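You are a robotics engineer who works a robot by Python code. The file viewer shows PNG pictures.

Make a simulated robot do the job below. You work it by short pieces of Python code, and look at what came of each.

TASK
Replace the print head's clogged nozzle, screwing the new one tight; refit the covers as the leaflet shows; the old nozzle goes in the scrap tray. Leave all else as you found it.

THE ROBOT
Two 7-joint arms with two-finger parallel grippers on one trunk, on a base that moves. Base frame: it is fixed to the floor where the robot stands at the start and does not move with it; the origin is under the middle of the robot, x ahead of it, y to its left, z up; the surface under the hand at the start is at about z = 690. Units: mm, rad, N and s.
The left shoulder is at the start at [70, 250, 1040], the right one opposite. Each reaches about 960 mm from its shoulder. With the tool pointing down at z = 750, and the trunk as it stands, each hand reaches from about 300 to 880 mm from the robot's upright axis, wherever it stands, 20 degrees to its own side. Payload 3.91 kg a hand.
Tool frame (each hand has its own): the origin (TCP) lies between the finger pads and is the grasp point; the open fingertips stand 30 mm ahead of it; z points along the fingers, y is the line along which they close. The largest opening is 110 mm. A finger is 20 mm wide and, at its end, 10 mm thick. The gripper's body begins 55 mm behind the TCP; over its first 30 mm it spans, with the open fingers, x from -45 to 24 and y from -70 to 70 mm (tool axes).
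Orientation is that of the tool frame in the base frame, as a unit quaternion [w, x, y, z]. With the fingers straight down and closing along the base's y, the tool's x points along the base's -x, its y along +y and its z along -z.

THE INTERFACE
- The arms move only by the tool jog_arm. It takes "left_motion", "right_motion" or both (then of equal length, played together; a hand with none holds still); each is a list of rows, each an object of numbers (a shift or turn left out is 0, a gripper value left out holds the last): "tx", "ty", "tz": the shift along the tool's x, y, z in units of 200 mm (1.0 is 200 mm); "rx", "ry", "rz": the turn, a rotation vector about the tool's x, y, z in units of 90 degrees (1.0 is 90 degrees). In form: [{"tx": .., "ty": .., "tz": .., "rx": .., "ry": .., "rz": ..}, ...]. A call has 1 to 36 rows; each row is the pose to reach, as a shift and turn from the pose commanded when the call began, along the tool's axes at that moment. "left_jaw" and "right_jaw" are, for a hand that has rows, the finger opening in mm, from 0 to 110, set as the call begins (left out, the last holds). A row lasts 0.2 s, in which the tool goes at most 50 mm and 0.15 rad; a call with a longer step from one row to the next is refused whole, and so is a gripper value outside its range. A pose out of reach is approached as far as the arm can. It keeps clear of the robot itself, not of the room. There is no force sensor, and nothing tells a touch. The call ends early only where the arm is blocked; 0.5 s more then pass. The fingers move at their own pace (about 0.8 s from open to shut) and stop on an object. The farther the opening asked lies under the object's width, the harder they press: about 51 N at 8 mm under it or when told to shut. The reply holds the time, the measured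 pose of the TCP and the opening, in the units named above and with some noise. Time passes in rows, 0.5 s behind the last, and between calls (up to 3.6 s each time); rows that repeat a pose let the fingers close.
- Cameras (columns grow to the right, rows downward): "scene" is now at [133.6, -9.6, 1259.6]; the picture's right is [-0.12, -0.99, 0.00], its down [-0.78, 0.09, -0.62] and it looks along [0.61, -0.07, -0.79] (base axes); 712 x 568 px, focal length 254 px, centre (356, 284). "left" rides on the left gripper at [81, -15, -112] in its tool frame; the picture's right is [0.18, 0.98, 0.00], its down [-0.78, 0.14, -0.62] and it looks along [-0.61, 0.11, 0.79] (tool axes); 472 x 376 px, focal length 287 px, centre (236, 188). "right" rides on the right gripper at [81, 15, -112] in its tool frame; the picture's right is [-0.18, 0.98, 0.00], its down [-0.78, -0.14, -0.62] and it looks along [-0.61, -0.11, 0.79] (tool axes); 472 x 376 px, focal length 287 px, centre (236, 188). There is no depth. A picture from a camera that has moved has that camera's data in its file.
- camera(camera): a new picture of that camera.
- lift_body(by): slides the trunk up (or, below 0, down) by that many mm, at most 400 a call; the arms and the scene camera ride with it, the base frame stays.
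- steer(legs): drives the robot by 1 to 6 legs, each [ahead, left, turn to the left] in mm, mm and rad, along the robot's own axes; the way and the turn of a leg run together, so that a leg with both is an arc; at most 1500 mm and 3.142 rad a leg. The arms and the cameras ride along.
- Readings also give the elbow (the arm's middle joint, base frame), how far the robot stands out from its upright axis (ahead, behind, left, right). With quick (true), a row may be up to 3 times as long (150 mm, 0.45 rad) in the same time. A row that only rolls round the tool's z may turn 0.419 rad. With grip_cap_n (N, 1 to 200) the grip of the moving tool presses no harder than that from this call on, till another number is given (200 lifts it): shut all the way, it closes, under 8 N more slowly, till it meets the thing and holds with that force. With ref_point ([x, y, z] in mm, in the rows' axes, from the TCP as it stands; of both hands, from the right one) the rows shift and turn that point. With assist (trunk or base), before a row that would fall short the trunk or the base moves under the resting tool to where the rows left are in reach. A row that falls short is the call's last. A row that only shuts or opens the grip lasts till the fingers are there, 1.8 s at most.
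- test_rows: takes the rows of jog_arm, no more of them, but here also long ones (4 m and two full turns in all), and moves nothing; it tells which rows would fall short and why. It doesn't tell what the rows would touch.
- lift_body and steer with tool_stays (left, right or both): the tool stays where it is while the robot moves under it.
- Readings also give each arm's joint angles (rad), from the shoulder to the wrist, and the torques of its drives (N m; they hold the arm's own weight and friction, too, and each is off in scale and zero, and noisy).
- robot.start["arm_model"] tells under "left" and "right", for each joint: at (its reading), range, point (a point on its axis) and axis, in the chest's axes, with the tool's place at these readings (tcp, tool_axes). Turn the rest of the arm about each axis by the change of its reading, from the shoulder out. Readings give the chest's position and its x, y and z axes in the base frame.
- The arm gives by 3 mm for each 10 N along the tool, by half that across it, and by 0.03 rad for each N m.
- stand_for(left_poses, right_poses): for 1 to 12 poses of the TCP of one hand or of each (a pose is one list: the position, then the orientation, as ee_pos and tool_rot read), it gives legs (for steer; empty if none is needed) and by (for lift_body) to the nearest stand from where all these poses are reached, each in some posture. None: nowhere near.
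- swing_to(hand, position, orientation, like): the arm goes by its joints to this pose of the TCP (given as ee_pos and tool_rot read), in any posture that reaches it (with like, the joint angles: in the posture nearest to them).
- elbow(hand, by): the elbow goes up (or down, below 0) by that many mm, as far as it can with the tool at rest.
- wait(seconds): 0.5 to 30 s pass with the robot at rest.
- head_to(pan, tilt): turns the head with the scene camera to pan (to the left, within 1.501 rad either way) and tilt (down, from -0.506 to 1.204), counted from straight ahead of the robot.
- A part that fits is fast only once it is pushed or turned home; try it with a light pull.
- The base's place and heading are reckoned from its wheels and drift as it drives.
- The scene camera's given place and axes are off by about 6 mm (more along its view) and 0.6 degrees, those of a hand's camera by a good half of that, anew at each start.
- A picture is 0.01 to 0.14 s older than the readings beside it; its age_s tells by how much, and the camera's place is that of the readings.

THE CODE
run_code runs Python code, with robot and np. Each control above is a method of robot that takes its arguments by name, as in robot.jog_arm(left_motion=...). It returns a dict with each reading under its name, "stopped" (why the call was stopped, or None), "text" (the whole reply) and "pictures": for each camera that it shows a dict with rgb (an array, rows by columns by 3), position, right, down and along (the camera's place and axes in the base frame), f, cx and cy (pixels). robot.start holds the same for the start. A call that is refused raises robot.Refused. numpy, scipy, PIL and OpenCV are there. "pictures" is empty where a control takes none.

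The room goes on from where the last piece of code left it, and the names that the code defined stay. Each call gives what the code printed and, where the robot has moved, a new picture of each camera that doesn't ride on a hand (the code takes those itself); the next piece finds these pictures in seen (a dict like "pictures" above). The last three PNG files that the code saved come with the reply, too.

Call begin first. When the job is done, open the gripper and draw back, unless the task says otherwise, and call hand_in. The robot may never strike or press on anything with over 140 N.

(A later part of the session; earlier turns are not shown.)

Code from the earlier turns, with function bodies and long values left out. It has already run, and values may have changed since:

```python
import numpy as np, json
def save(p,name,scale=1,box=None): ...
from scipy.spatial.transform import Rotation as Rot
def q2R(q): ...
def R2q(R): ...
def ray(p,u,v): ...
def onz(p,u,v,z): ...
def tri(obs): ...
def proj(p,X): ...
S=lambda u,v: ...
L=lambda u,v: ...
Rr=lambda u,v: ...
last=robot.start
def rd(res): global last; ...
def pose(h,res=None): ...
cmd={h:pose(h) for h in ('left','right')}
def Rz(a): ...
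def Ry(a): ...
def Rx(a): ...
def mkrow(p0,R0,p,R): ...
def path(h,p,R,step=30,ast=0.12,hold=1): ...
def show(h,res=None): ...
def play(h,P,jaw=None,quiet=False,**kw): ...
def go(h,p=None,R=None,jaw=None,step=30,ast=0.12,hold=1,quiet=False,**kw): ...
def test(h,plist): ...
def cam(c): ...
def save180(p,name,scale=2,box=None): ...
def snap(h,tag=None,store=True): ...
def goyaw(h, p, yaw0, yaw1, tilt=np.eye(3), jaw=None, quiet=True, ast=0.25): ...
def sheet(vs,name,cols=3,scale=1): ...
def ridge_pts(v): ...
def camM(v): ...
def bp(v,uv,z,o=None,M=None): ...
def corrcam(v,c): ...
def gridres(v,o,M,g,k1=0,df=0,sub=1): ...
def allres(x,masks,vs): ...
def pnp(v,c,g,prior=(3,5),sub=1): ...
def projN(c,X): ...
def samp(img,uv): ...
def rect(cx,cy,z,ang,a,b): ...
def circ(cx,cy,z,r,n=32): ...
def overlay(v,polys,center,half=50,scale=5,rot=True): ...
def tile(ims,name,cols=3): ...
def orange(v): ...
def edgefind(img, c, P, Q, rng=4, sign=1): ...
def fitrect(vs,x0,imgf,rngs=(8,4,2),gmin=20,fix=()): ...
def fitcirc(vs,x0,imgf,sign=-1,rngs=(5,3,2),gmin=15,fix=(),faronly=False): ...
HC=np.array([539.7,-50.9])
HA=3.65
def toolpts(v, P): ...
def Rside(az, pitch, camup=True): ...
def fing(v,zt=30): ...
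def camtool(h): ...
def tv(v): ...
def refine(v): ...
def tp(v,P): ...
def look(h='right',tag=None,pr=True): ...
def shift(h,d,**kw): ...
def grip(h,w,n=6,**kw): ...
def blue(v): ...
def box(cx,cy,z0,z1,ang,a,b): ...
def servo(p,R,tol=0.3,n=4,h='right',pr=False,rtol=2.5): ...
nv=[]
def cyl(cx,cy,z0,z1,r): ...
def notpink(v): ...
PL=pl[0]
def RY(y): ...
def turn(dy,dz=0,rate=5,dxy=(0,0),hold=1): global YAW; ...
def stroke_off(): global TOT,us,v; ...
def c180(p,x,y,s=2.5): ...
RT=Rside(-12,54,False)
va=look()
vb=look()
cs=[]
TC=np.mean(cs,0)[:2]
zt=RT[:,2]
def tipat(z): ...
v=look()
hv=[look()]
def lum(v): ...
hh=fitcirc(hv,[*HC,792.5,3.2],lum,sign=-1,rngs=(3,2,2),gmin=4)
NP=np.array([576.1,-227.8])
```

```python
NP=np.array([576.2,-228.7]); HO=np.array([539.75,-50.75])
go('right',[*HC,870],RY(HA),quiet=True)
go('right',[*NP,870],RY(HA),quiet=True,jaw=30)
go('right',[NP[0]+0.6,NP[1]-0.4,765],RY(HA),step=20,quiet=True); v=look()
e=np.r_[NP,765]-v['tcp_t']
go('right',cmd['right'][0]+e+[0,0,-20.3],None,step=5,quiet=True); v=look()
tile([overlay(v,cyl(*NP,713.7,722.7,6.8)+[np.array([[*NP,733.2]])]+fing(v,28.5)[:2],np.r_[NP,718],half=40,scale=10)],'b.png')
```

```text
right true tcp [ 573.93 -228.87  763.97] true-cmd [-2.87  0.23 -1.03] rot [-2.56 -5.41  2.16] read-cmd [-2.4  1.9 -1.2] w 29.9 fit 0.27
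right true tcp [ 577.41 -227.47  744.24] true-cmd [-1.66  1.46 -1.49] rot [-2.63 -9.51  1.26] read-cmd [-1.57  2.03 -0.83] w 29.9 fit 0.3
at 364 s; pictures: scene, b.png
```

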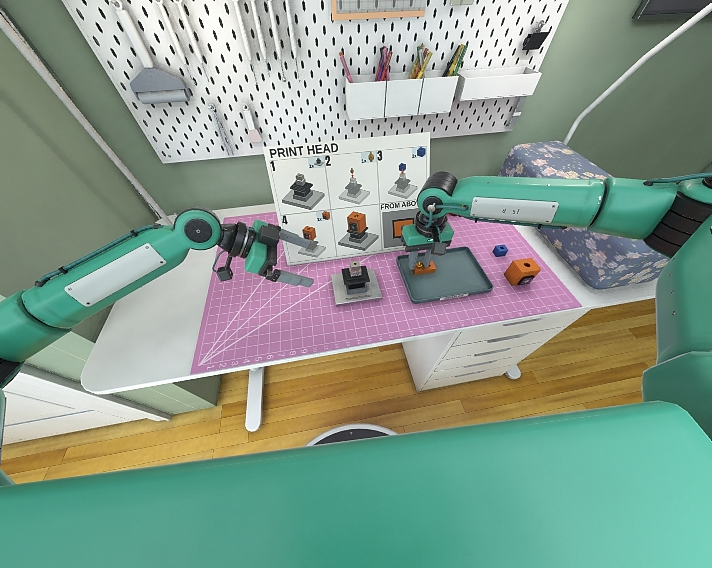

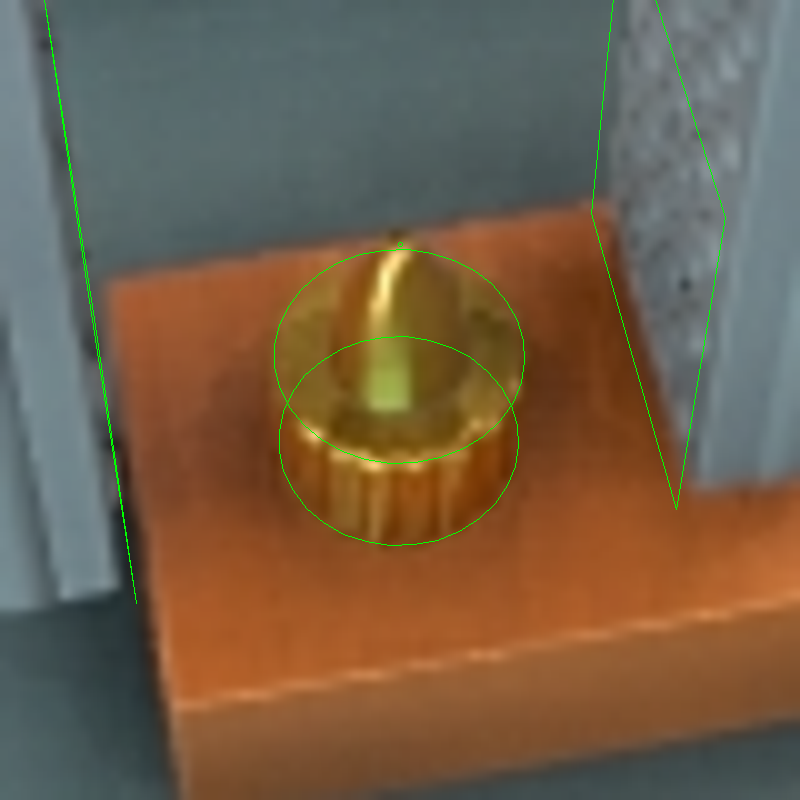

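```python
def trim(target,R,tool_pt=(0,0,26),tol=0.35,rtol=4,n=6,gain=0.7):
    for i in range(n+1):
        v=look(pr=False)
        e=np.array(target,float)-tp(v,[tool_pt])[0]; er=Rot.from_matrix(R@v['R_t'].T).as_rotvec(); er[2]=0
        print('  trim',i,-e,-er*1000)
        if (np.abs(e).max()<tol and np.abs(er).max()*1000<rtol) or i==n: break
        dr=er*0.6*(np.abs(er)*1000>rtol*0.75)
        Rn=Rot.from_rotvec(dr).as_matrix()@cmd['right'][1]
        go('right',cmd['right'][0]+e*gain*(np.abs(e)>tol*0.6)-(Rn-cmd['right'][1])@np.array(tool_pt,float),Rn,quiet=True)
    return v
v=trim([*NP,744.4-26],RY(HA))
```

```text
trim 0 [ 1.49  1.1  -0.02] [-2.71 -8.35 -0.  ]
  trim 1 [0.22 0.29 0.02] [-1.36  0.63 -0.  ]
at 365 s; pictures: scene
```

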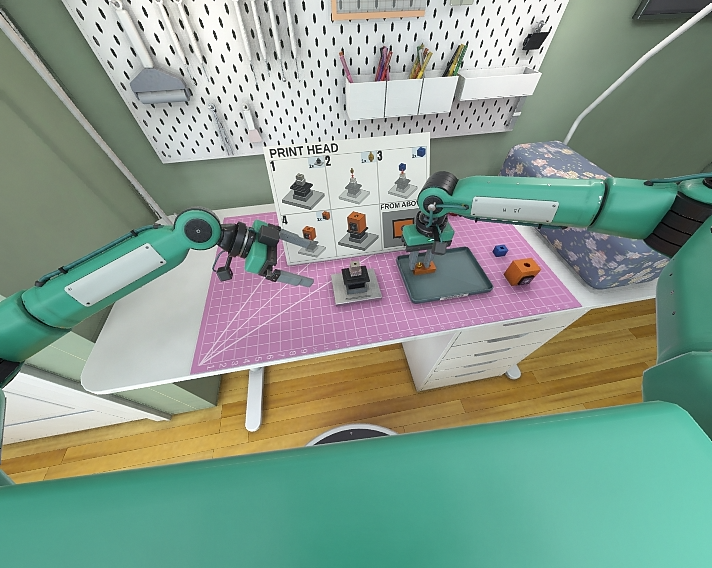

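```python
grip('right',0,grip_cap_n=20,n=7)
v0=look()
grip('right',0,grip_cap_n=200,n=3)
v1=look()
shift('right',[0,0,12],step=1.5,quiet=True); v2=look()
shift('right',[0,0,30],step=8,quiet=True); v3=look()
NOZ=v1['R_t'].T@(np.r_[NP,713.7]-v1['tcp_t']); print('collar bottom in tool',NOZ)
def nozmodel(c):
    return [circ(c[0],c[1],c[2],6.8),circ(c[0],c[1],c[2]-9,6.8),circ(c[0],c[1],c[2]-9,3.6),np.array([[c[0],c[1],c[2]-19.5]])]
tile([overlay(tv(a),nozmodel(NOZ),[0,0,26],half=35,scale=8) for a in (v0,v1,v2,v3)],'a.png',2)
save180(v3,'b.png')
```

```text
right pos [ 578.4 -228.5  745.9] err [0.25 1.2  0.17] rerr(mrad) [-0.05 -3.01  4.34] w 12.9 stop None 
   q [1.56, 0.799, -1.766, 1.798, -1.625, 1.375, -2.206] tau [24.08, 0.99, 8.93, 1.39, 0.23, 0.31, 0.13]
right true tcp [ 576.81 -228.1   744.56] true-cmd [-1.34  1.6  -1.16] rot [-2.35 -7.38  1.81] read-cmd [0.05 1.3  0.17] w 12.9 fit 0.3
right pos [ 577.9 -228.3  745.9] err [-0.25  1.4   0.17] rerr(mrad) [-0.05 -3.01  4.34] w 12.2 stop None 
   q [1.56, 0.801, -1.766, 1.798, -1.625, 1.375, -2.204] tau [25.33, 0.8, 9.96, 0.66, 0.12, 0.31, 0.09]
right true tcp [ 576.56 -227.99  744.55] true-cmd [-1.59  1.71 -1.18] rot [-2.3  -6.84  1.66] read-cmd [-0.15  1.4   0.17] w 12.2 fit 0.3
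right true tcp [ 577.39 -228.78  756.86] true-cmd [-0.76  0.92 -0.86] rot [-2.25 -3.97  2.37] read-cmd [-0.65  2.    1.27] w 12.2 fit 0.28
right true tcp [ 577.64 -228.78  786.97] true-cmd [-0.51  0.92 -0.75] rot [-1.97 -2.25  2.91] read-cmd [0.05 0.9  0.37] w 12.2 fit 0.25
collar bottom in tool [ 0.46 -0.61 30.85]
at 374 s; pictures: scene, a.png, b.png
```

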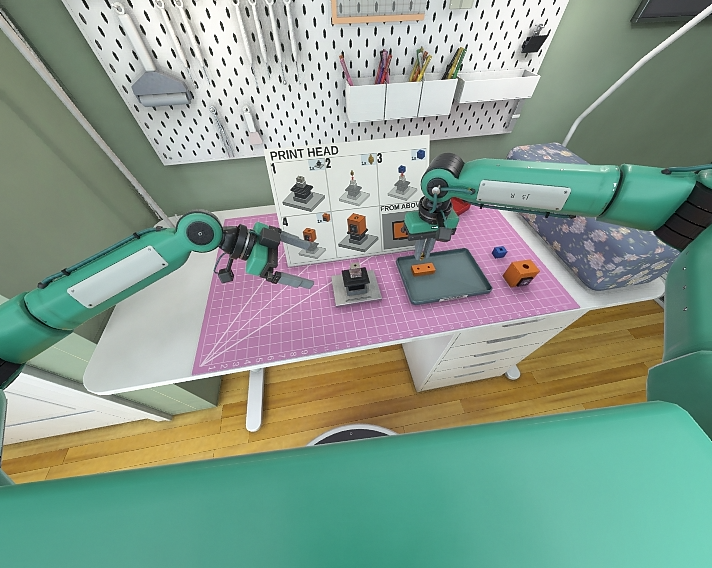

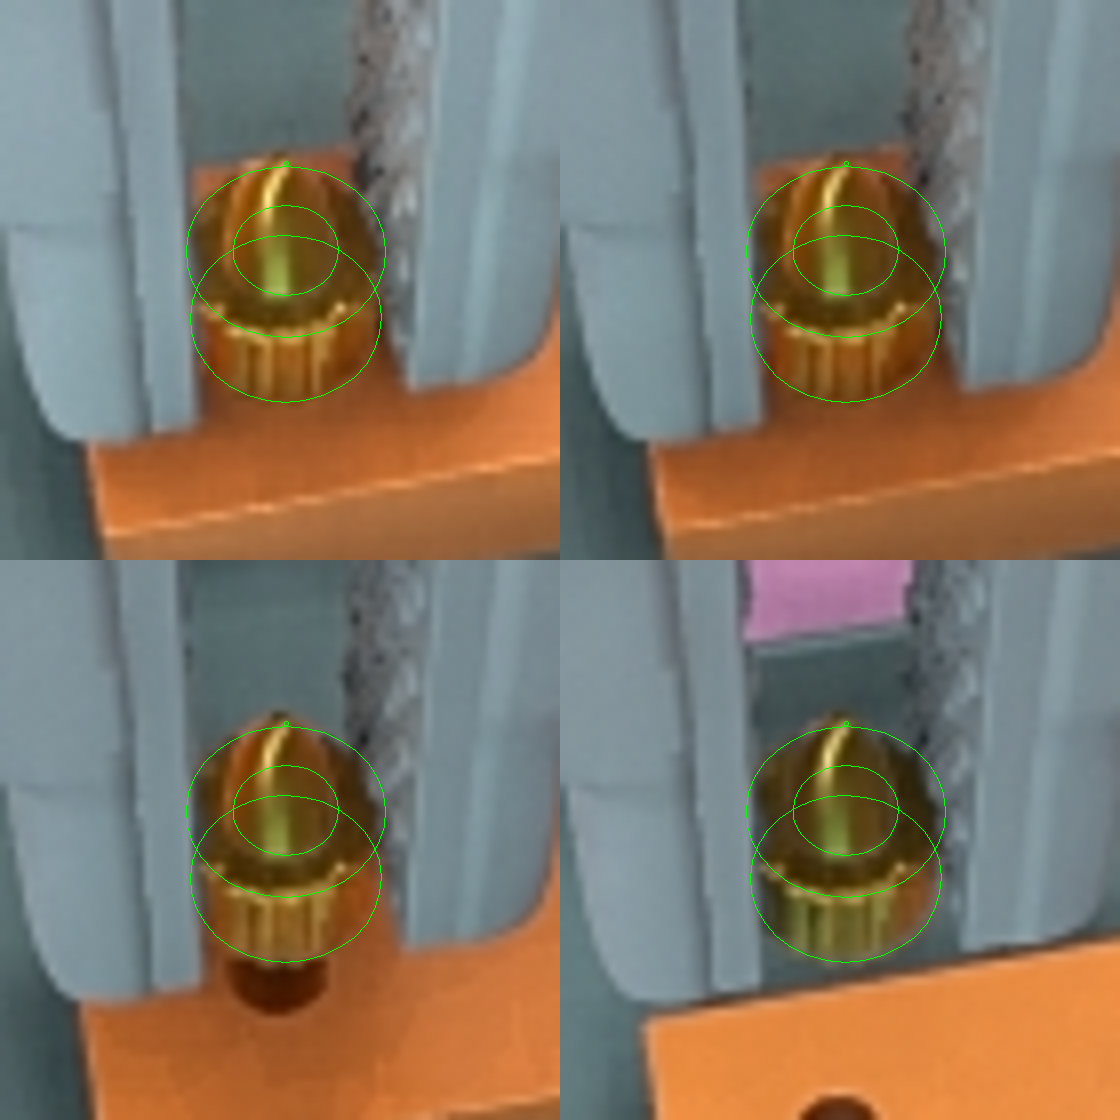

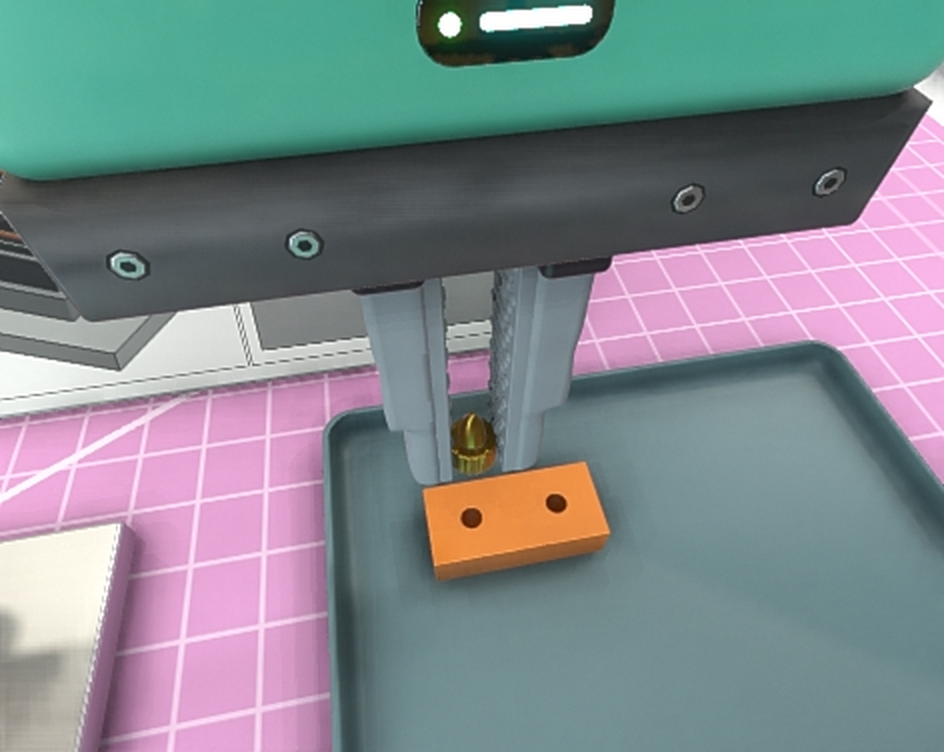

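```python
NOZ=np.array([0.45,-0.15,30.85]); STEM=NOZ+[0,0,7.8]
go('right',[*NP,870],RY(HA),quiet=True)
go('right',[*HO,870],RY(HA),quiet=True); YAW=HA
go('right',[*HO,840],RY(HA),step=10,quiet=True)
def stemcheck():
    v=look(); l=look('left',pr=False)
    P=[tp(v,circ(NOZ[0],NOZ[1],z,r)) for z,r in ((30.85,6.8),(38.65,2.8))]
    print('stem end',tp(v,[STEM])[0])
    return v,l,overlay(l,P+[rect(*HO,792,HA,9,11)],np.r_[HO,799],half=22,scale=12)
va,la,ia=stemcheck()
turn(-90,rate=10); vb,lb,ib=stemcheck()
turn(55-YAW,rate=10); vc,lc,ic=stemcheck()
tile([ia,ib,ic],'a.png')
```

```text
right true tcp [539.4  -50.14 840.38] true-cmd [-0.35  0.61  0.38] rot [-1.16 -3.42  2.16] read-cmd [-1.45  0.05  0.4 ] w 12.2 fit 0.23
stem end [539.1  -50.36 801.73]
yaw -86.4 q7 -0.278 tau [26.83, 1.25, 9.65, -0.6, 0.16, 0.23, 0.04] w 12.2
right true tcp [538.81 -48.96 839.83] true-cmd [-0.94  1.79 -0.17] rot [ 1.15 -5.41  1.08] read-cmd [-1.65  1.05 -1.5 ] w 12.2 fit 0.23
stem end [538.84 -48.48 801.18]
yaw 55.0 q7 -2.749 tau [27.4, 0.73, 10.39, 0.07, 0.18, 0.35, 0.17] w 12.2
right true tcp [539.44 -50.75 839.59] true-cmd [-0.31  0.   -0.41] rot [ 2.08 -1.37 -1.49] read-cmd [-0.65 -0.15 -0.3 ] w 12.2 fit 0.26
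stem end [539.36 -51.12 800.94]
at 387 s; pictures: scene, a.png
```

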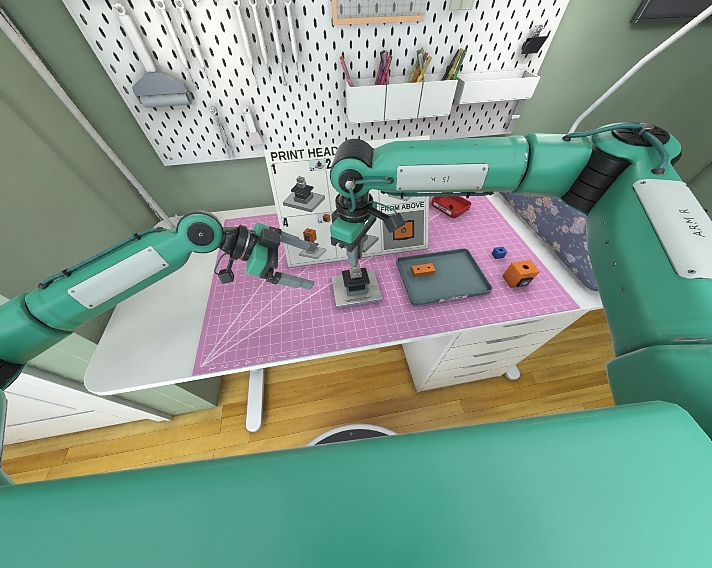

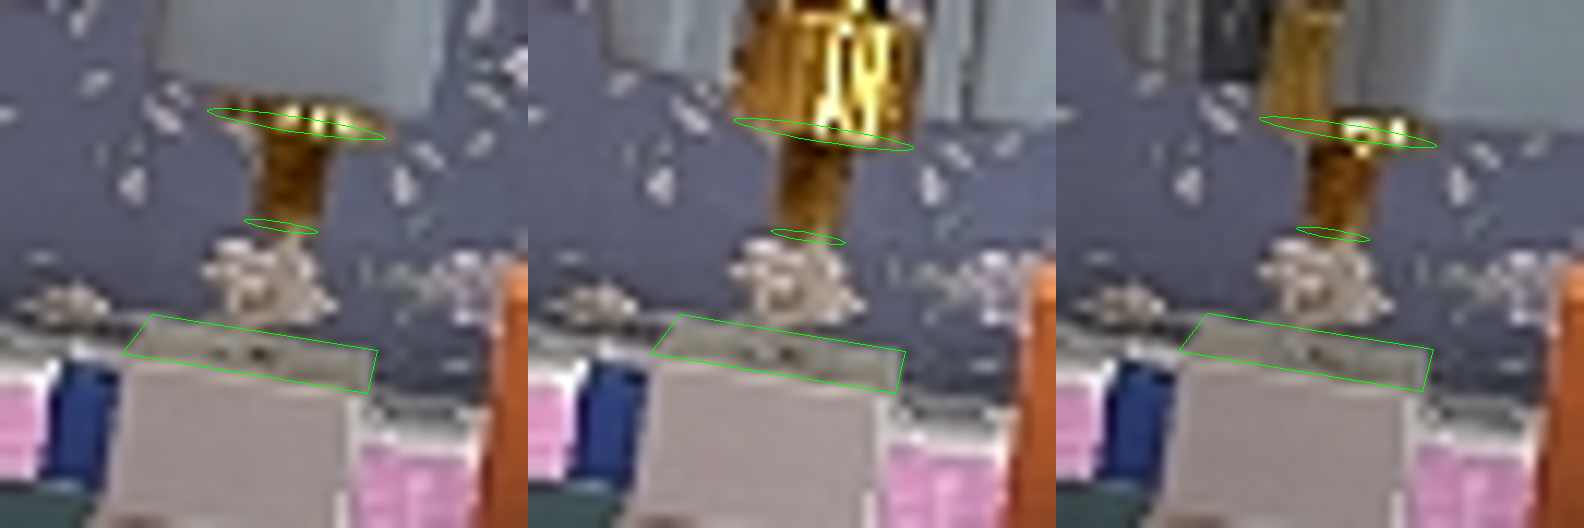

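```python
STEM=np.array([0.7,-0.15,38.65])
shift('right',[0.5,0.4,-7.0],step=2,quiet=True)
v=trim([*HO,793.8],RY(YAW),tool_pt=STEM,tol=0.3)
for i in range(5):
    shift('right',[0,0,-1.2],step=0.6,quiet=True); v=look(); print('   stem',tp(v,[STEM])[0],last['right_joint torques'])
    if v['tcp_t'][2]-cmd['right'][0][2]>0.6: break
va,la,ia=stemcheck()
tile([ia,overlay(tv(va),nozmodel(NOZ),[0,0,26],half=33,scale=8)],'a.png')
```

```text
trim 0 [-0.32 -0.22 -0.07] [ 2.43 -0.69 -0.  ]
  trim 1 [-0.31 -0.19  0.05] [ 2.17 -1.14 -0.  ]
  trim 2 [0.57 0.36 0.14] [ 2.13 -0.98 -0.  ]
  trim 3 [ 0.31 -0.03 -0.78] [ 2.09 -1.15 -0.  ]
  trim 4 [-0.05  0.16  0.48] [ 2.13 -1.13 -0.  ]
  trim 5 [-0.29 -0.19 -0.43] [ 2.17 -0.92 -0.  ]
  trim 6 [-0.36  0.43  0.72] [ 2.01 -1.05 -0.  ]
right true tcp [539.39 -50.16 832.25] true-cmd [-0.89  0.02 -0.06] rot [ 2.27 -1.   -2.05] read-cmd [-2.08  1.58 -0.41] w 12.2 fit 0.27
   stem [539.15 -50.73 793.6 ] [27.58, 1.23, 10.21, 0.1, 0.1, 0.39, 0.02]
right true tcp [539.12 -49.93 830.41] true-cmd [-1.17  0.24 -0.7 ] rot [ 2.36 -0.82 -2.06] read-cmd [-1.58 -0.12 -1.11] w 12.2 fit 0.26
   stem [538.87 -50.5  791.76] [26.74, 1.01, 10.01, 0.42, 0.13, 0.34, 0.09]
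right true tcp [539.76 -49.78 829.68] true-cmd [-0.53  0.39 -0.23] rot [ 2.34 -0.97 -2.12] read-cmd [ 0.12  1.18 -0.11] w 12.2 fit 0.26
   stem [539.52 -50.35 791.03] [27.44, 0.59, 10.08, -0.48, 0.13, 0.23, 0.11]
right true tcp [539.55 -50.18 828.79] true-cmd [-0.73 -0.    0.07] rot [ 2.39 -1.13 -2.03] read-cmd [-1.28  0.48 -0.11] w 12.2 fit 0.26
   stem [539.31 -50.74 790.13] [26.87, 1.22, 10.35, -0.62, 0.23, 0.3, 0.03]
right true tcp [539.87 -50.19 826.88] true-cmd [-0.41 -0.02 -0.64] rot [ 2.04 -1.   -1.92] read-cmd [-0.78 -0.42  0.09] w 12.2 fit 0.26
   stem [539.63 -50.77 788.22] [27.16, 1.49, 10.39, -0.54, 0.03, 0.39, -0.03]
right true tcp [539.85 -50.2  826.89] true-cmd [-0.44 -0.02 -0.62] rot [ 2.08 -1.16 -1.99] read-cmd [-0.78 -0.42  0.09] w 12.2 fit 0.27
stem end [539.61 -50.78 788.24]
at 404 s; pictures: scene, a.png
```

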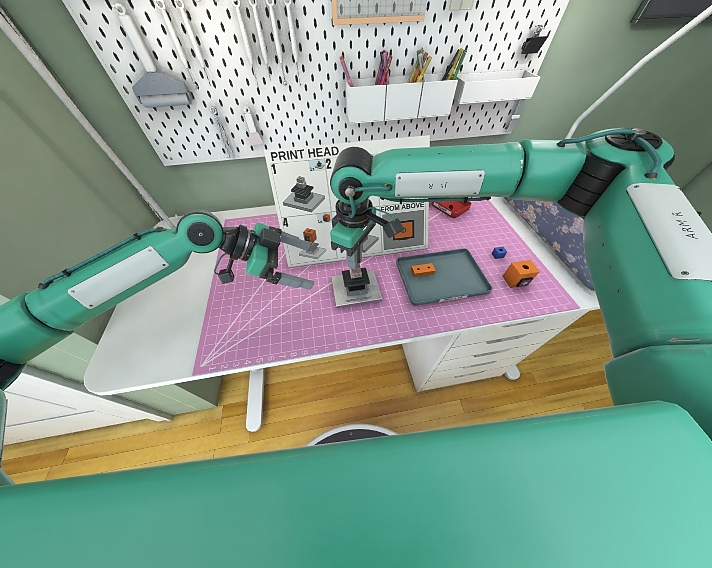

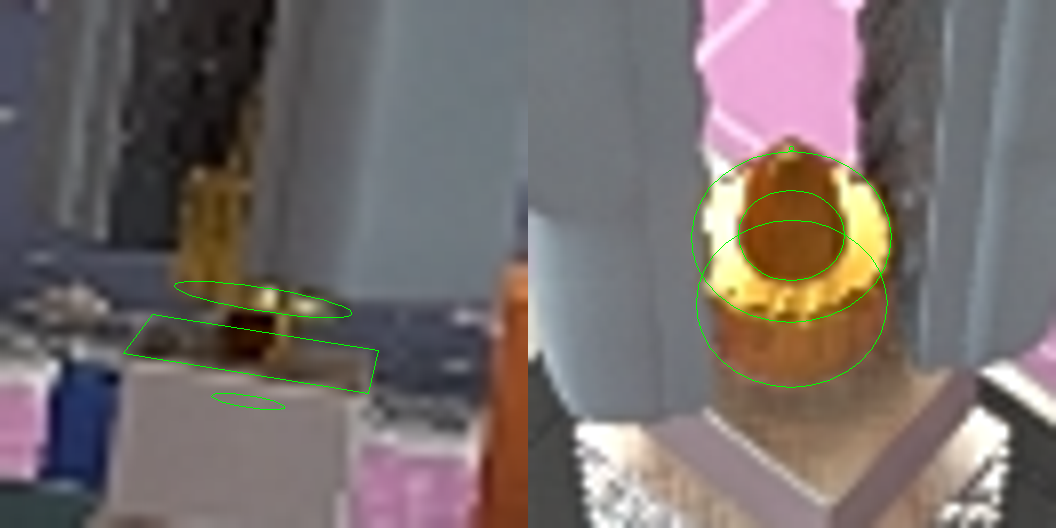

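```python
for i in range(4):
    shift('right',[0,0,-0.8],step=0.4,quiet=True); v=look(); print('   collar gap',tp(v,[NOZ])[0][2]-792,last['right_joint torques'])
    if v['tcp_t'][2]-cmd['right'][0][2]>0.6: break
va,la,ia=stemcheck()
tile([ia,overlay(tv(va),nozmodel(NOZ),[0,0,26],half=33,scale=8)],'a.png')
```

```text
right true tcp [539.83 -50.21 826.91] true-cmd [-0.46 -0.04  0.19] rot [ 2.55 -1.76 -1.98] read-cmd [-0.78 -0.42  0.89] w 12.2 fit 0.26
   collar gap 4.053648149136166 [27.31, 2.22, 10.37, 0.34, 0.26, 0.58, 0.02]
right true tcp [539.86 -50.22 826.87] true-cmd [-0.43 -0.04  0.96] rot [ 2.74 -1.93 -2.  ] read-cmd [-0.78 -0.42  1.69] w 12.2 fit 0.26
   collar gap 4.017541918567758 [24.8, 1.43, 8.01, 0.56, 0.22, 0.43, 0.08]
right true tcp [539.88 -50.23 826.84] true-cmd [-0.4  -0.05  0.93] rot [ 2.88 -1.83 -1.99] read-cmd [-0.78 -0.52  1.69] w 12.2 fit 0.26
stem end [539.67 -50.77 788.19]
at 407 s; pictures: scene, a.png
```

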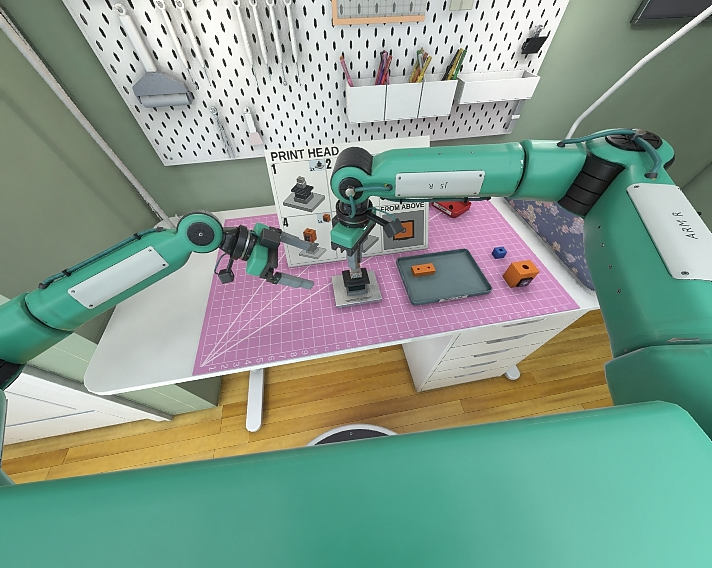

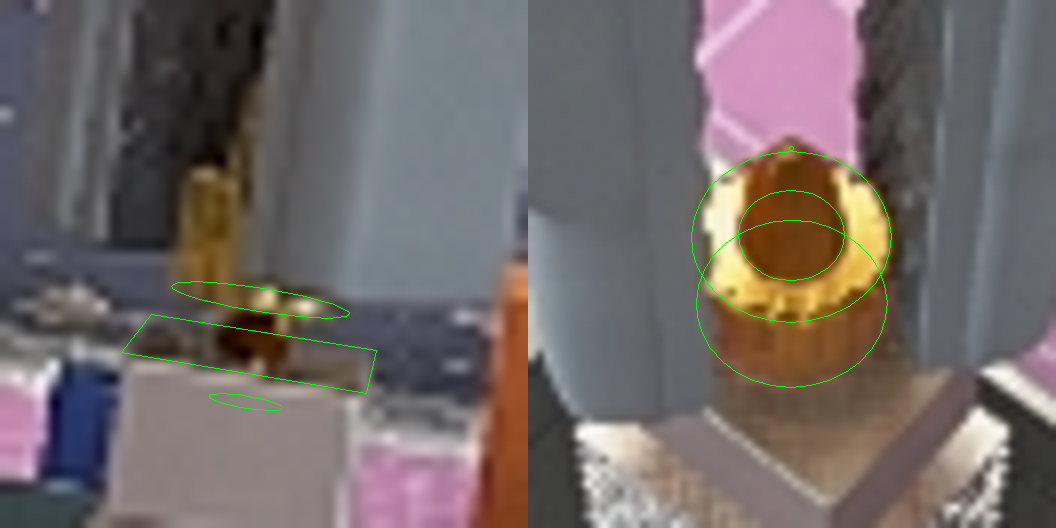

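```python
def turn_on(dy,off,dz,rate=5):
    d=(RY(YAW)-RY(YAW+dy))@np.array([off[0],off[1],0])
    turn(dy,dz=dz,rate=rate,dxy=d[:2])
shift('right',[-0.2,0,0.2],quiet=True)
us=[];ON=0
for i in range(7):
    turn_on(-42,(0.55,-0.15),-0.12); ON+=42
    v=look(); us.append(v); print('   ON',ON,'collar gap',round(tp(v,[NOZ])[0][2]-792,2))
l1=look('left',pr=False)
tile([overlay(tv(a),nozmodel(NOZ)[:1],[0,0,26],half=28,scale=6) for a in us],'a.png',4)
tile([overlay(a,[rect(*PL)],np.r_[HC,735],half=90,scale=4) for a in (v,l1)],'b.png')
```

```text
yaw 13.0 q7 -2.012 tau [25.22, 0.72, 8.05, 0.3, 0.39, 0.53, 0.09] w 12.2
right true tcp [540.5  -50.32 826.89] true-cmd [0.11 0.12 0.9 ] rot [ 0.85 -1.19 -2.24] read-cmd [-0.79  0.74  0.71] w 12.2 fit 0.24
   ON 42 collar gap 4.04
yaw -29.0 q7 -1.278 tau [24.98, 2.07, 8.92, -0.17, 0.25, 0.52, 0.02] w 12.2
right true tcp [540.25 -50.85 826.63] true-cmd [-0.2  -0.    0.76] rot [-0.51 -3.73 -0.5 ] read-cmd [-0.34 -0.65  0.73] w 12.2 fit 0.27
   ON 84 collar gap 3.78
yaw -71.0 q7 -0.546 tau [25.25, 0.94, 8.91, 0.39, 0.39, -0.09, 0.07] w 12.2
right true tcp [539.69 -50.7  826.41] true-cmd [-0.52  0.49  0.65] rot [-6.5  -4.14  0.48] read-cmd [-0.71  0.49  0.85] w 12.2 fit 0.26
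   ON 126 collar gap 3.55
yaw -113.0 q7 0.183 tau [26.91, 1.08, 9.58, -1.79, -0.26, 0.17, 0.1] w 12.2
right true tcp [539.39 -51.27 826.34] true-cmd [-0.42  0.01  0.71] rot [-1.7  -1.43 -1.7 ] read-cmd [-1.51 -0.22  1.47] w 12.2 fit 0.23
   ON 168 collar gap 3.49
yaw -155.0 q7 0.92 tau [26.87, 1.73, 8.74, -2.03, -0.3, 0.27, 0.1] w 12.2
right true tcp [539.2  -51.1  826.38] true-cmd [-0.25 -0.01  0.86] rot [-0.74  1.22 -3.48] read-cmd [-1.56  0.08  1.49] w 12.2 fit 0.24
   ON 210 collar gap 3.52
yaw -197.0 q7 1.649 tau [25.66, 1.89, 8.87, -1.72, -0.3, 0.36, 0.07] w 12.2
right true tcp [539.13 -50.8  826.19] true-cmd [-0.19 -0.11  0.79] rot [ 1.86  0.85 -2.13] read-cmd [-1.22  0.4   2.91] w 12.2 fit 0.22
   ON 252 collar gap 3.34
yaw -239.0 q7 2.377 tau [25.52, 1.84, 7.77, -1.56, -0.32, 0.32, 0.0] w 12.2
right true tcp [539.42 -50.36 825.86] true-cmd [-0.06 -0.04  0.59] rot [ 4.62  0.42 -0.61] read-cmd [-0.88  0.52  2.93] w 12.2 fit 0.26
   ON 294 collar gap 3.01
at 426 s; pictures: scene, a.png, b.png
```

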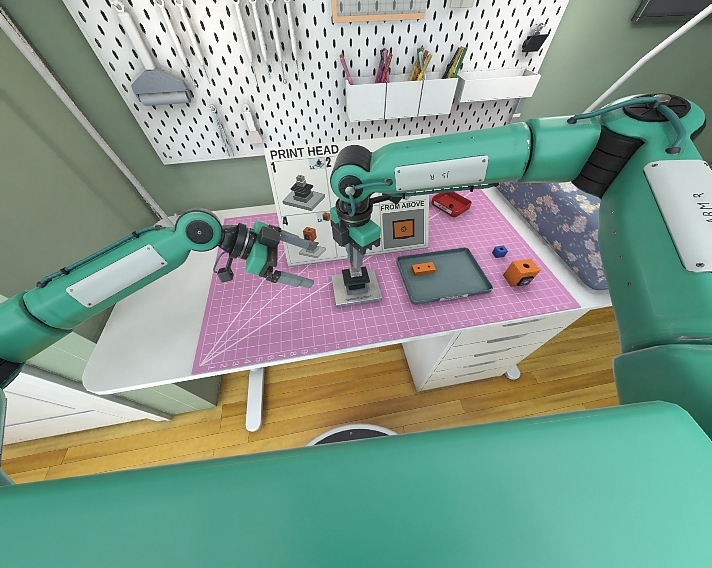

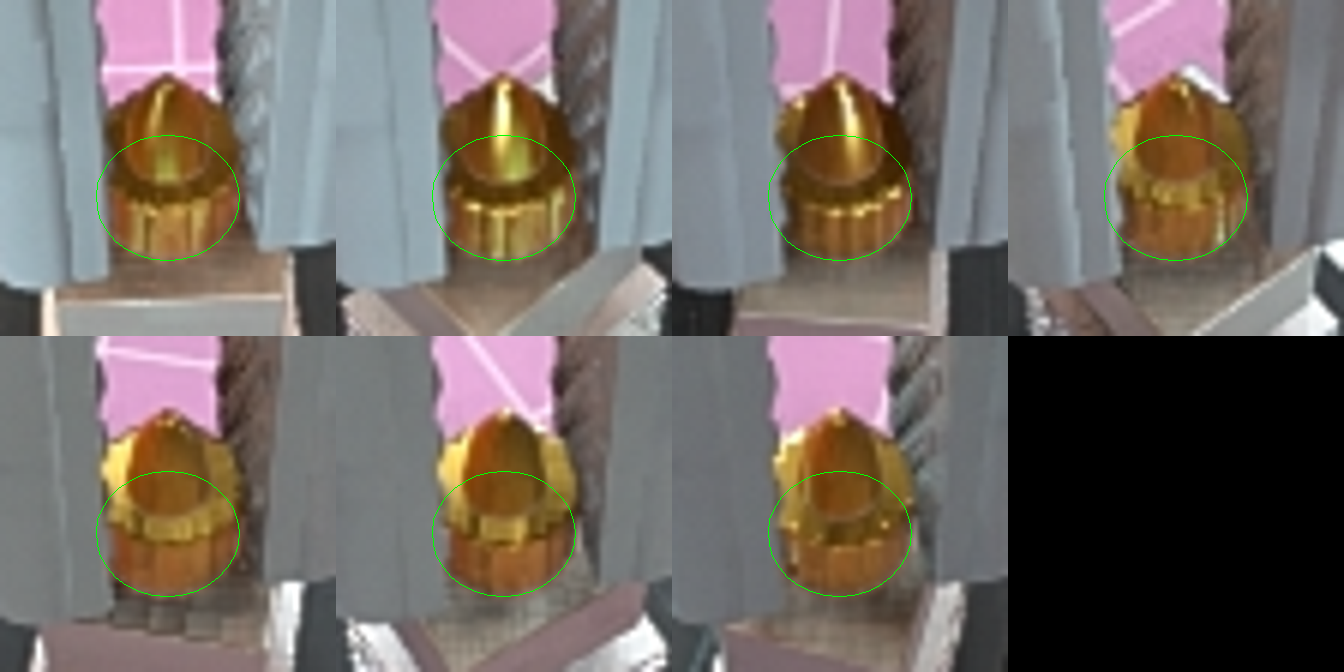

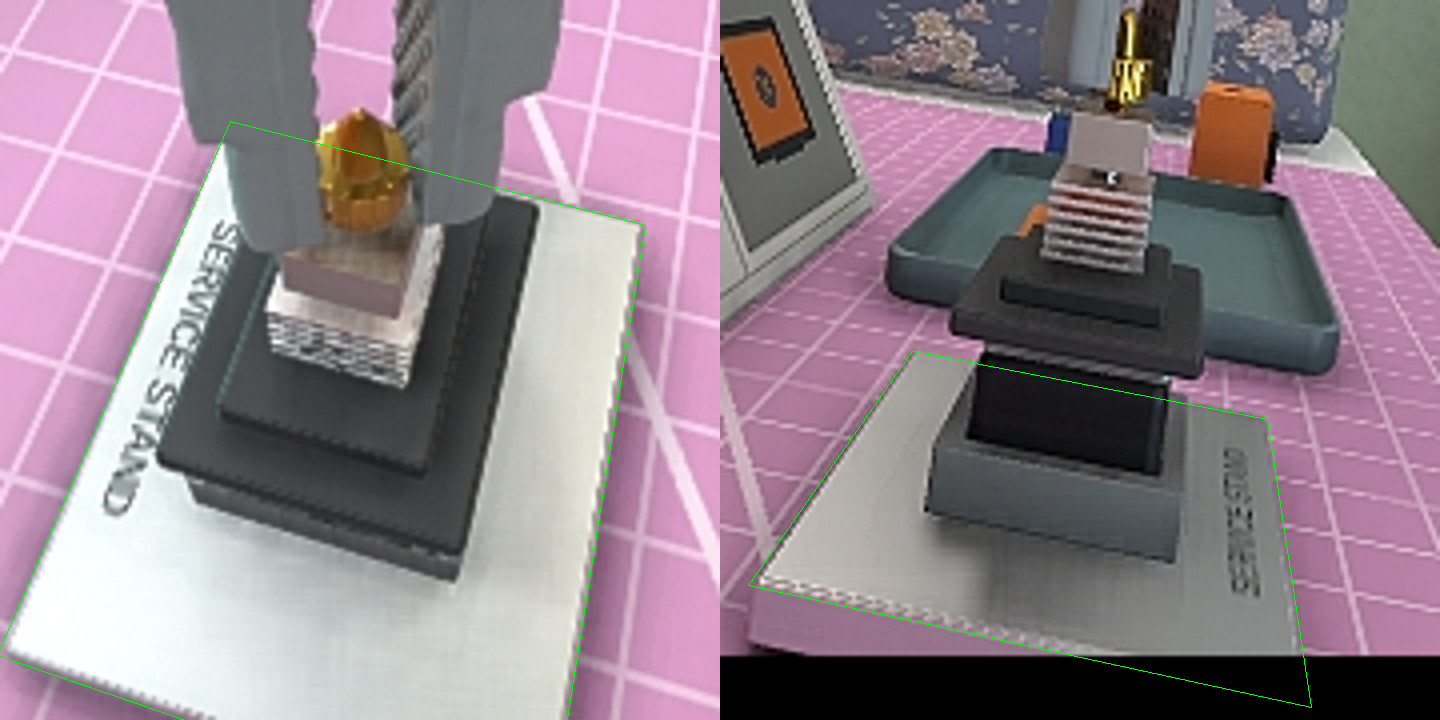

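```python
z0=v['tcp_t'][2]
shift('right',[0,0,2.8],step=1,quiet=True); v=look(); print(last['right_joint torques'])
held=v['tcp_t'][2]-z0<0.5; print('held',held)
def regrip(z):
    go('right',[539.9,-50.7,z+0.4],None,quiet=True)
    grip('right',30,n=4,quiet=True)
    turn(55-YAW,rate=14,dxy=(0.1,0.1)); v=look(pr=False)
    e=np.r_[HO,z]-v['tcp_t']
    if np.abs(e).max()>0.7: shift('right',e*0.6,quiet=True)
    v=look()
    grip('right',0,quiet=True); v=look()
    off=v['R_t'].T@(np.r_[HO,v['tcp_t'][2]-26]-v['tcp_t']); print('off',off)
    go('right',[*(v['tcp_t'][:2]+[0.3,0]),v['tcp_t'][2]-0.1],None,quiet=True)
    return v,off
if held:
  for k in range(2):
    zg=792+(4-ON/360)+30.7
    v,off=regrip(zg); zs=v['tcp_t'][2]
    for i in range(3):
        turn_on(-98,off,-0.27,rate=7); ON+=98
        v=look(); print('   ON',ON,'sunk',round(zs-v['tcp_t'][2],2))
l1=look('left',pr=False)
tile([overlay(a,[rect(*PL)],np.r_[HC,735],half=90,scale=4) for a in (v,l1)],'b.png')
```

```text
right true tcp [539.41 -50.4  825.9 ] true-cmd [-0.07 -0.08 -2.18] rot [ 5.47  0.39 -0.64] read-cmd [-0.88  0.52  0.13] w 12.2 fit 0.26
[28.63, 2.16, 10.42, -1.24, 0.05, 0.77, 0.02]
held True
yaw 55.0 q7 -2.745 tau [26.84, 0.52, 10.43, -0.35, 0.14, 0.36, 0.11] w 30.2
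right true tcp [538.95 -51.53 825.82] true-cmd [-1.41 -1.14  0.03] rot [ 5.47 -4.66 -1.79] read-cmd [-0.96  1.59  2.51] w 30.2 fit 0.26
right true tcp [539.23 -50.66 825.99] true-cmd [-1.12 -0.27  0.2 ] rot [ 4.71 -2.56 -1.48] read-cmd [-1.56 -1.01  1.31] w 11.5 fit 0.26
off [-0.09 -0.49 26.  ]
yaw -43.0 q7 -1.035 tau [27.23, 0.89, 11.35, -0.8, -0.29, -0.48, 0.02] w 11.5
right true tcp [539.52 -50.53 825.68] true-cmd [-0.73 -0.07  0.05] rot [-4.76 -1.17  1.04] read-cmd [-0.85 -0.74  0.18] w 11.5 fit 0.25
   ON 392 sunk 0.32
yaw -141.0 q7 0.674 tau [27.35, 1.6, 10.19, -1.66, -0.29, 0.45, 0.03] w 11.5
right true tcp [539.65 -50.48 825.57] true-cmd [-0.71  0.72  0.22] rot [ 0.51  1.17 -0.26] read-cmd [-1.36  0.5   0.15] w 11.5 fit 0.23
   ON 490 sunk 0.42
yaw -239.0 q7 2.384 tau [26.67, 1.04, 9.7, -0.87, 0.2, 0.77, 0.02] w 12.0
right true tcp [539.77 -50.85 825.19] true-cmd [0.16 0.34 0.11] rot [-0.75 -0.48 -1.45] read-cmd [-0.21  1.3   1.42] w 12.0 fit 0.27
   ON 588 sunk 0.8
yaw 55.0 q7 -2.751 tau [27.08, 0.99, 9.94, -0.49, 0.2, 0.34, 0.12] w 30.3
right true tcp [539.46 -50.89 825.42] true-cmd [-0.66 -0.78  0.07] rot [ 1.85 -0.99 -2.9 ] read-cmd [0.39 0.31 0.05] w 30.3 fit 0.27
right true tcp [539.34 -50.48 825.6 ] true-cmd [-0.77 -0.37  0.24] rot [-0.44 -8.98 -3.11] read-cmd [0.29 0.81 0.15] w 12.3 fit 0.27
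off [ 0.11 -0.29 26.  ]
yaw -43.0 q7 -1.033 tau [26.62, 0.35, 10.95, 0.24, 0.28, -0.3, 0.06] w 12.3
right true tcp [539.77 -50.44 825.21] true-cmd [-0.33  0.15 -0.02] rot [-3.43 -3.58 -0.91] read-cmd [ 0.4   0.4  -0.03] w 12.3 fit 0.25
   ON 686 sunk 0.39
yaw -141.0 q7 0.674 tau [26.96, 0.9, 10.86, -2.2, -0.36, -0.21, 0.13] w 12.3
right true tcp [539.54 -50.83 825.11] true-cmd [-0.38  0.2   0.15] rot [ 0.34 -0.44 -2.66] read-cmd [-1.82 -0.67  1.64] w 12.3 fit 0.23
   ON 784 sunk 0.49
yaw -239.0 q7 2.375 tau [28.35, 1.62, 9.6, -2.13, -0.48, 0.41, 0.08] w 12.2
right true tcp [539.64 -50.78 824.6 ] true-cmd [ 0.13  0.01 -0.09] rot [ 5.98 -0.3   0.82] read-cmd [-0.91 -0.2   0.41] w 12.2 fit 0.26
   ON 882 sunk 1.0
at 473 s; pictures: scene, b.png
```

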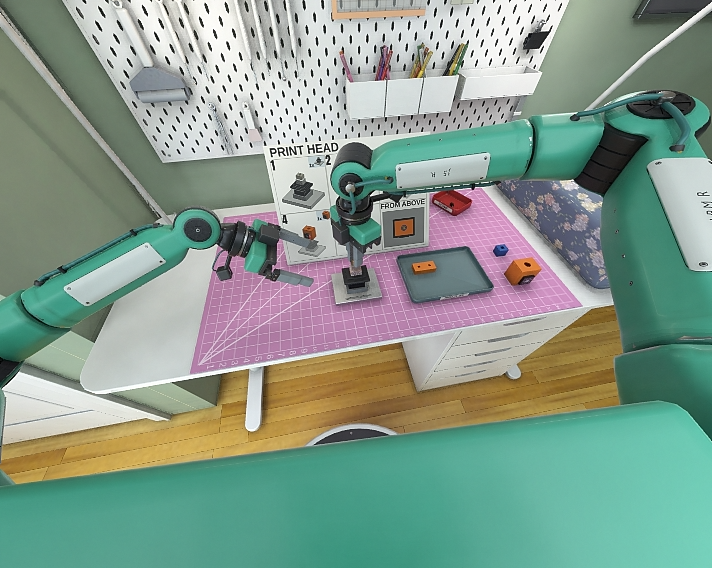

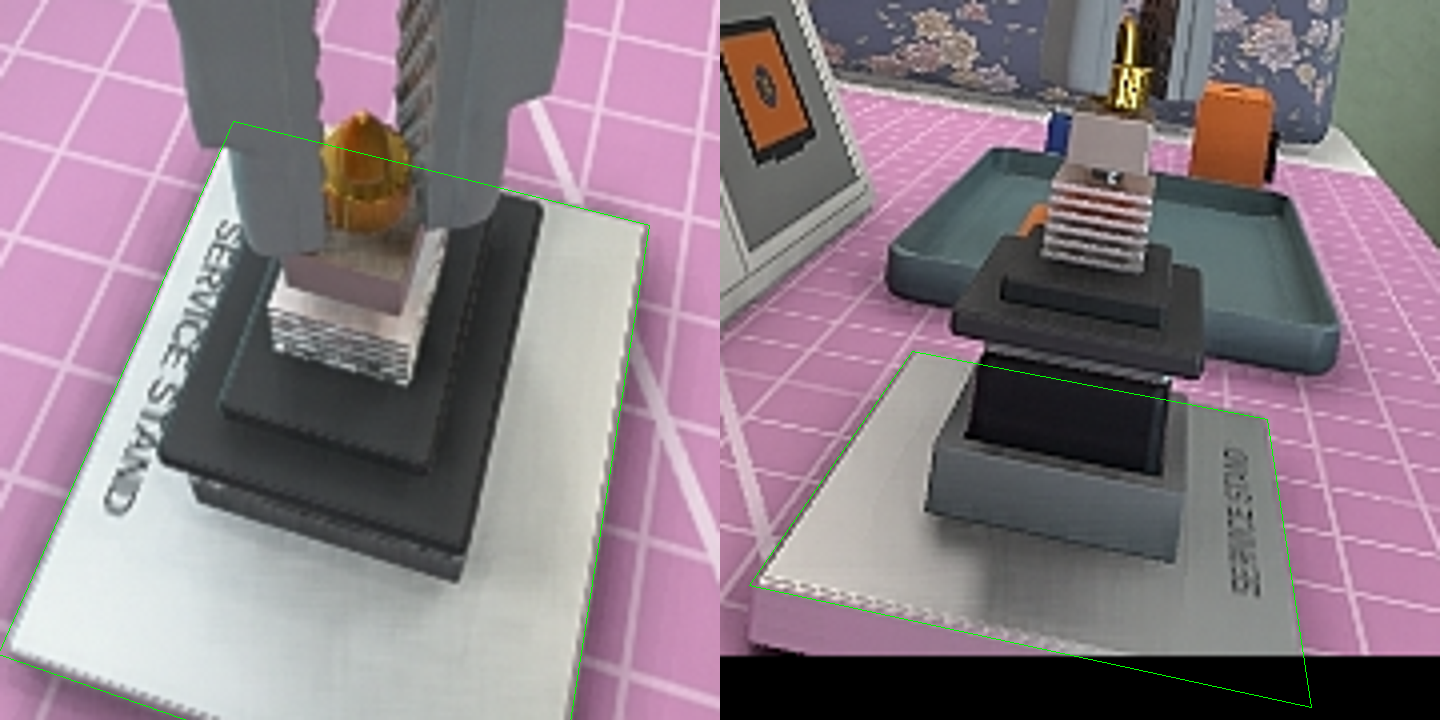

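```python
def standfit(vs):
    x,e,n=fitrect(vs,PL,notpink,rngs=(6,3,2),gmin=12,fix=(2,4,5)); return (x-PL)[[0,1,3]]
zg=792+(4-ON/360)+30.5
v,off=regrip(zg); zs=v['tcp_t'][2]
for i in range(3):
    turn_on(-98,off,-0.27,rate=7); ON+=98
    v=look(); print('   ON',ON,'sunk',round(zs-v['tcp_t'][2],2),'stand',standfit([v]))
zg=792+(4-ON/360)+30.7
v,off=regrip(zg); zs=v['tcp_t'][2]
us=[]
for dy in (60,60,30,30,20,15,15,10,10,10,10,10):
    turn_on(-dy,off,-dy/360,rate=4); ON+=dy
    v=look(); us.append(v); st=standfit([v]); lag=Rot.from_matrix(v['R_t']@cmd['right'][1].T).as_rotvec()[2]*1000
    print('   ON',ON,'sunk',round(zs-v['tcp_t'][2],2),'stand',st,'lag',round(lag,1),'tau7',last['right_joint torques'][6])
    if abs(st[2])>0.7 or lag>9 or last['right_joint torques'][6]>0.3: break
l1=look('left',pr=False)
tile([overlay(tv(a),[],[0,0,26],half=28,scale=6) for a in us[-8:]],'a.png',4)
tile([overlay(a,[rect(*PL)],np.r_[HC,735],half=90,scale=4) for a in (v,l1)],'b.png')
```

```text
yaw 55.0 q7 -2.745 tau [26.57, 0.37, 10.16, -0.35, 0.24, 0.4, 0.05] w 30.2
right true tcp [539.12 -50.87 824.66] true-cmd [-0.88 -0.27  0.21] rot [-0.12 -3.14 -4.3 ] read-cmd [-1.5  -0.2   1.05] w 30.2 fit 0.26
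right true tcp [538.9  -51.01 824.7 ] true-cmd [-1.1  -0.41  0.25] rot [-0.5  -1.75 -3.92] read-cmd [-1.8  -0.3   1.15] w 11.7 fit 0.25
off [-0.69 -0.5  26.  ]
yaw -43.0 q7 -1.038 tau [26.36, 0.82, 10.16, -1.14, -0.33, -0.43, 0.1] w 11.7
right true tcp [539.3  -49.97 824.32] true-cmd [-0.53 -0.07 -0.02] rot [-0.    0.21  2.59] read-cmd [-1.34 -0.8   0.87] w 12.2 fit 0.25
   ON 980 sunk 0.39 stand [ 0.13  0.18 -0.27]
yaw -141.0 q7 0.67 tau [27.35, 1.99, 9.8, -2.41, -0.38, 0.26, -0.03] w 12.2
right true tcp [540.28 -50.36 824.18] true-cmd [-0.58  0.33  0.12] rot [ 3.01  1.12 -2.21] read-cmd [-1.05  0.19  0.24] w 12.2 fit 0.24
   ON 1078 sunk 0.52 stand [ 0.01  0.49 -0.07]
yaw -239.0 q7 2.375 tau [26.95, 0.83, 9.46, -0.58, 0.27, 0.61, 0.13] w 12.2
right true tcp [539.99 -51.46 823.72] true-cmd [ 0.06  0.12 -0.07] rot [ 6.19 -3.15  4.01] read-cmd [-0.33  0.58  0.31] w 12.2 fit 0.28
   ON 1176 sunk 0.98 stand [ 0.02  0.43 -0.  ]
yaw 55.0 q7 -2.747 tau [27.15, 0.17, 10.52, -0.6, 0.24, 0.42, 0.13] w 30.1
right true tcp [539.66 -51.15 823.26] true-cmd [-0.77 -0.9  -0.2 ] rot [ 3.38 -2.69 -3.02] read-cmd [-1.24 -0.26  0.64] w 30.1 fit 0.26
right true tcp [538.91 -51.1  823.54] true-cmd [-1.53 -0.86  0.07] rot [ 2.62 -1.38 -2.34] read-cmd [-2.14 -0.76 -0.26] w 11.6 fit 0.27
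off [-0.69 -0.5  26.  ]
yaw -5.0 q7 -1.689 tau [25.32, 1.47, 9.06, 0.35, 0.28, 0.6, 0.05] w 11.6
right true tcp [539.09 -50.13 823.49] true-cmd [-0.28  0.13  0.22] rot [-1.41 -5.31 -3.39] read-cmd [-1.16 -0.34 -0.27] w 11.6 fit 0.24
   ON 1236 sunk 0.05 stand [0.47 0.32 0.07] lag -3.4 tau7 0.12
yaw -65.0 q7 -0.651 tau [27.12, 0.87, 10.76, -1.33, -0.39, -0.42, 0.04] w 11.6
right true tcp [539.21 -49.73 823.03] true-cmd [-0.96  0.24 -0.08] rot [-4.11 -0.24  0.44] read-cmd [-1.87 -0.72 -0.3 ] w 11.6 fit 0.26
   ON 1296 sunk 0.51 stand [0.1  0.37 0.18] lag 0.4 tau7 0.09
yaw -95.0 q7 -0.127 tau [25.18, -0.02, 9.54, 0.45, 0.32, -0.15, 0.13] w 11.5
right true tcp [539.52 -49.84 822.93] true-cmd [-1.05  0.33 -0.09] rot [-0.24 -0.85 -2.75] read-cmd [-2.17 -0.43 -0.32] w 11.5 fit 0.25
   ON 1326 sunk 0.6 stand [0.   0.28 0.12] lag -2.7 tau7 0.08
yaw -125.0 q7 0.393 tau [24.97, -0.09, 9.99, -1.34, -0.26, -0.03, 0.14] w 11.6
right true tcp [539.89 -49.95 823.03] true-cmd [-0.93  0.58  0.1 ] rot [ 0.08  0.26 -1.32] read-cmd [-1.62  1.13  0.46] w 11.5 fit 0.24
   ON 1356 sunk 0.5 stand [ 0.03  0.4  -0.02] lag -1.3 tau7 0.13
yaw -145.0 q7 0.74 tau [25.3, -0.25, 9.38, -0.93, -0.12, -0.19, 0.0] w 11.5
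right true tcp [540.5  -50.63 822.86] true-cmd [-0.37  0.19 -0.02] rot [-0.48 -1.01  1.4 ] read-cmd [-1.17  1.03  0.42] w 11.5 fit 0.24
   ON 1376 sunk 0.68 stand [-0.49  0.38 -0.1 ] lag 1.4 tau7 0.09
yaw -160.0 q7 1.0 tau [25.53, 0.82, 8.61, -0.93, -0.18, 0.56, 0.13] w 11.2
right true tcp [540.52 -50.3  822.76] true-cmd [-0.32  0.75 -0.08] rot [0.04 3.74 0.08] read-cmd [-1.24  1.55  0.26] w 11.6 fit 0.25
   ON 1391 sunk 0.78 stand [-0.19  0.48  0.02] lag 0.1 tau7 0.06
yaw -175.0 q7 1.258 tau [27.82, 2.11, 10.56, -1.06, -0.41, 0.15, 0.03] w 11.9
right true tcp [540.64 -50.86 822.71] true-cmd [-0.11  0.39 -0.09] rot [2.91 3.39 4.64] read-cmd [-1.05  1.45  0.3 ] w 11.9 fit 0.24
   ON 1406 sunk 0.83 stand [-0.25  0.43  0.09] lag 4.6 tau7 0.16
yaw -185.0 q7 1.435 tau [27.5, 1.41, 9.81, -0.76, 0.31, 0.64, 0.14] w 11.9
right true tcp [540.56 -51.1  822.66] true-cmd [-0.1   0.28 -0.11] rot [ 5.12 -0.06  3.86] read-cmd [-1.06  1.47  0.23] w 11.9 fit 0.23
   ON 1416 sunk 0.88 stand [-0.49  0.39  0.22] lag 3.9 tau7 0.18
yaw -195.0 q7 1.607 tau [27.17, 1.43, 9.35, -0.38, 0.25, 0.66, 0.17] w 11.9
right true tcp [540.46 -51.25 822.6 ] true-cmd [-0.1   0.23 -0.14] rot [ 5.43 -0.91  6.62] read-cmd [-0.96  1.48  0.26] w 11.9 fit 0.23
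   ON 1426 sunk 0.93 stand [0.24 0.4  0.15] lag 6.6 tau7 0.15
yaw -205.0 q7 1.778 tau [27.33, 2.04, 9.75, -1.67, -0.22, 0.68, 0.28] w 11.9
right true tcp [540.31 -51.41 822.55] true-cmd [-0.12  0.15 -0.16] rot [ 7.22 -1.4   7.29] read-cmd [-0.83  1.46  0.29] w 11.9 fit 0.23
   ON 1436 sunk 0.98 stand [0.18 0.43 0.11] lag 7.3 tau7 0.22
yaw -215.0 q7 1.962 tau [25.02, 2.41, 8.94, -0.47, 0.29, 1.29, 0.19] w 11.8
right true tcp [540.45 -51.29 822.53] true-cmd [ 0.16  0.34 -0.16] rot [ 1.88 -4.07  1.15] read-cmd [-0.5   1.72  0.31] w 11.8 fit 0.24
   ON 1446 sunk 1.01 stand [ 0.28  0.39 -0.26] lag 1.1 tau7 0.13
yaw -225.0 q7 2.136 tau [27.7, 1.37, 9.18, -0.56, 0.16, 0.72, 0.09] w 11.7
right true tcp [540.27 -51.88 822.55] true-cmd [ 0.12 -0.22 -0.11] rot [ 0.68 -1.81  0.1 ] read-cmd [-0.35 -0.04 -0.26] w 11.6 fit 0.25
   ON 1456 sunk 0.99 stand [ 0.14  0.5  -0.21] lag 0.1 tau7 0.04
at 532 s; pictures: scene, a.png, b.png
```

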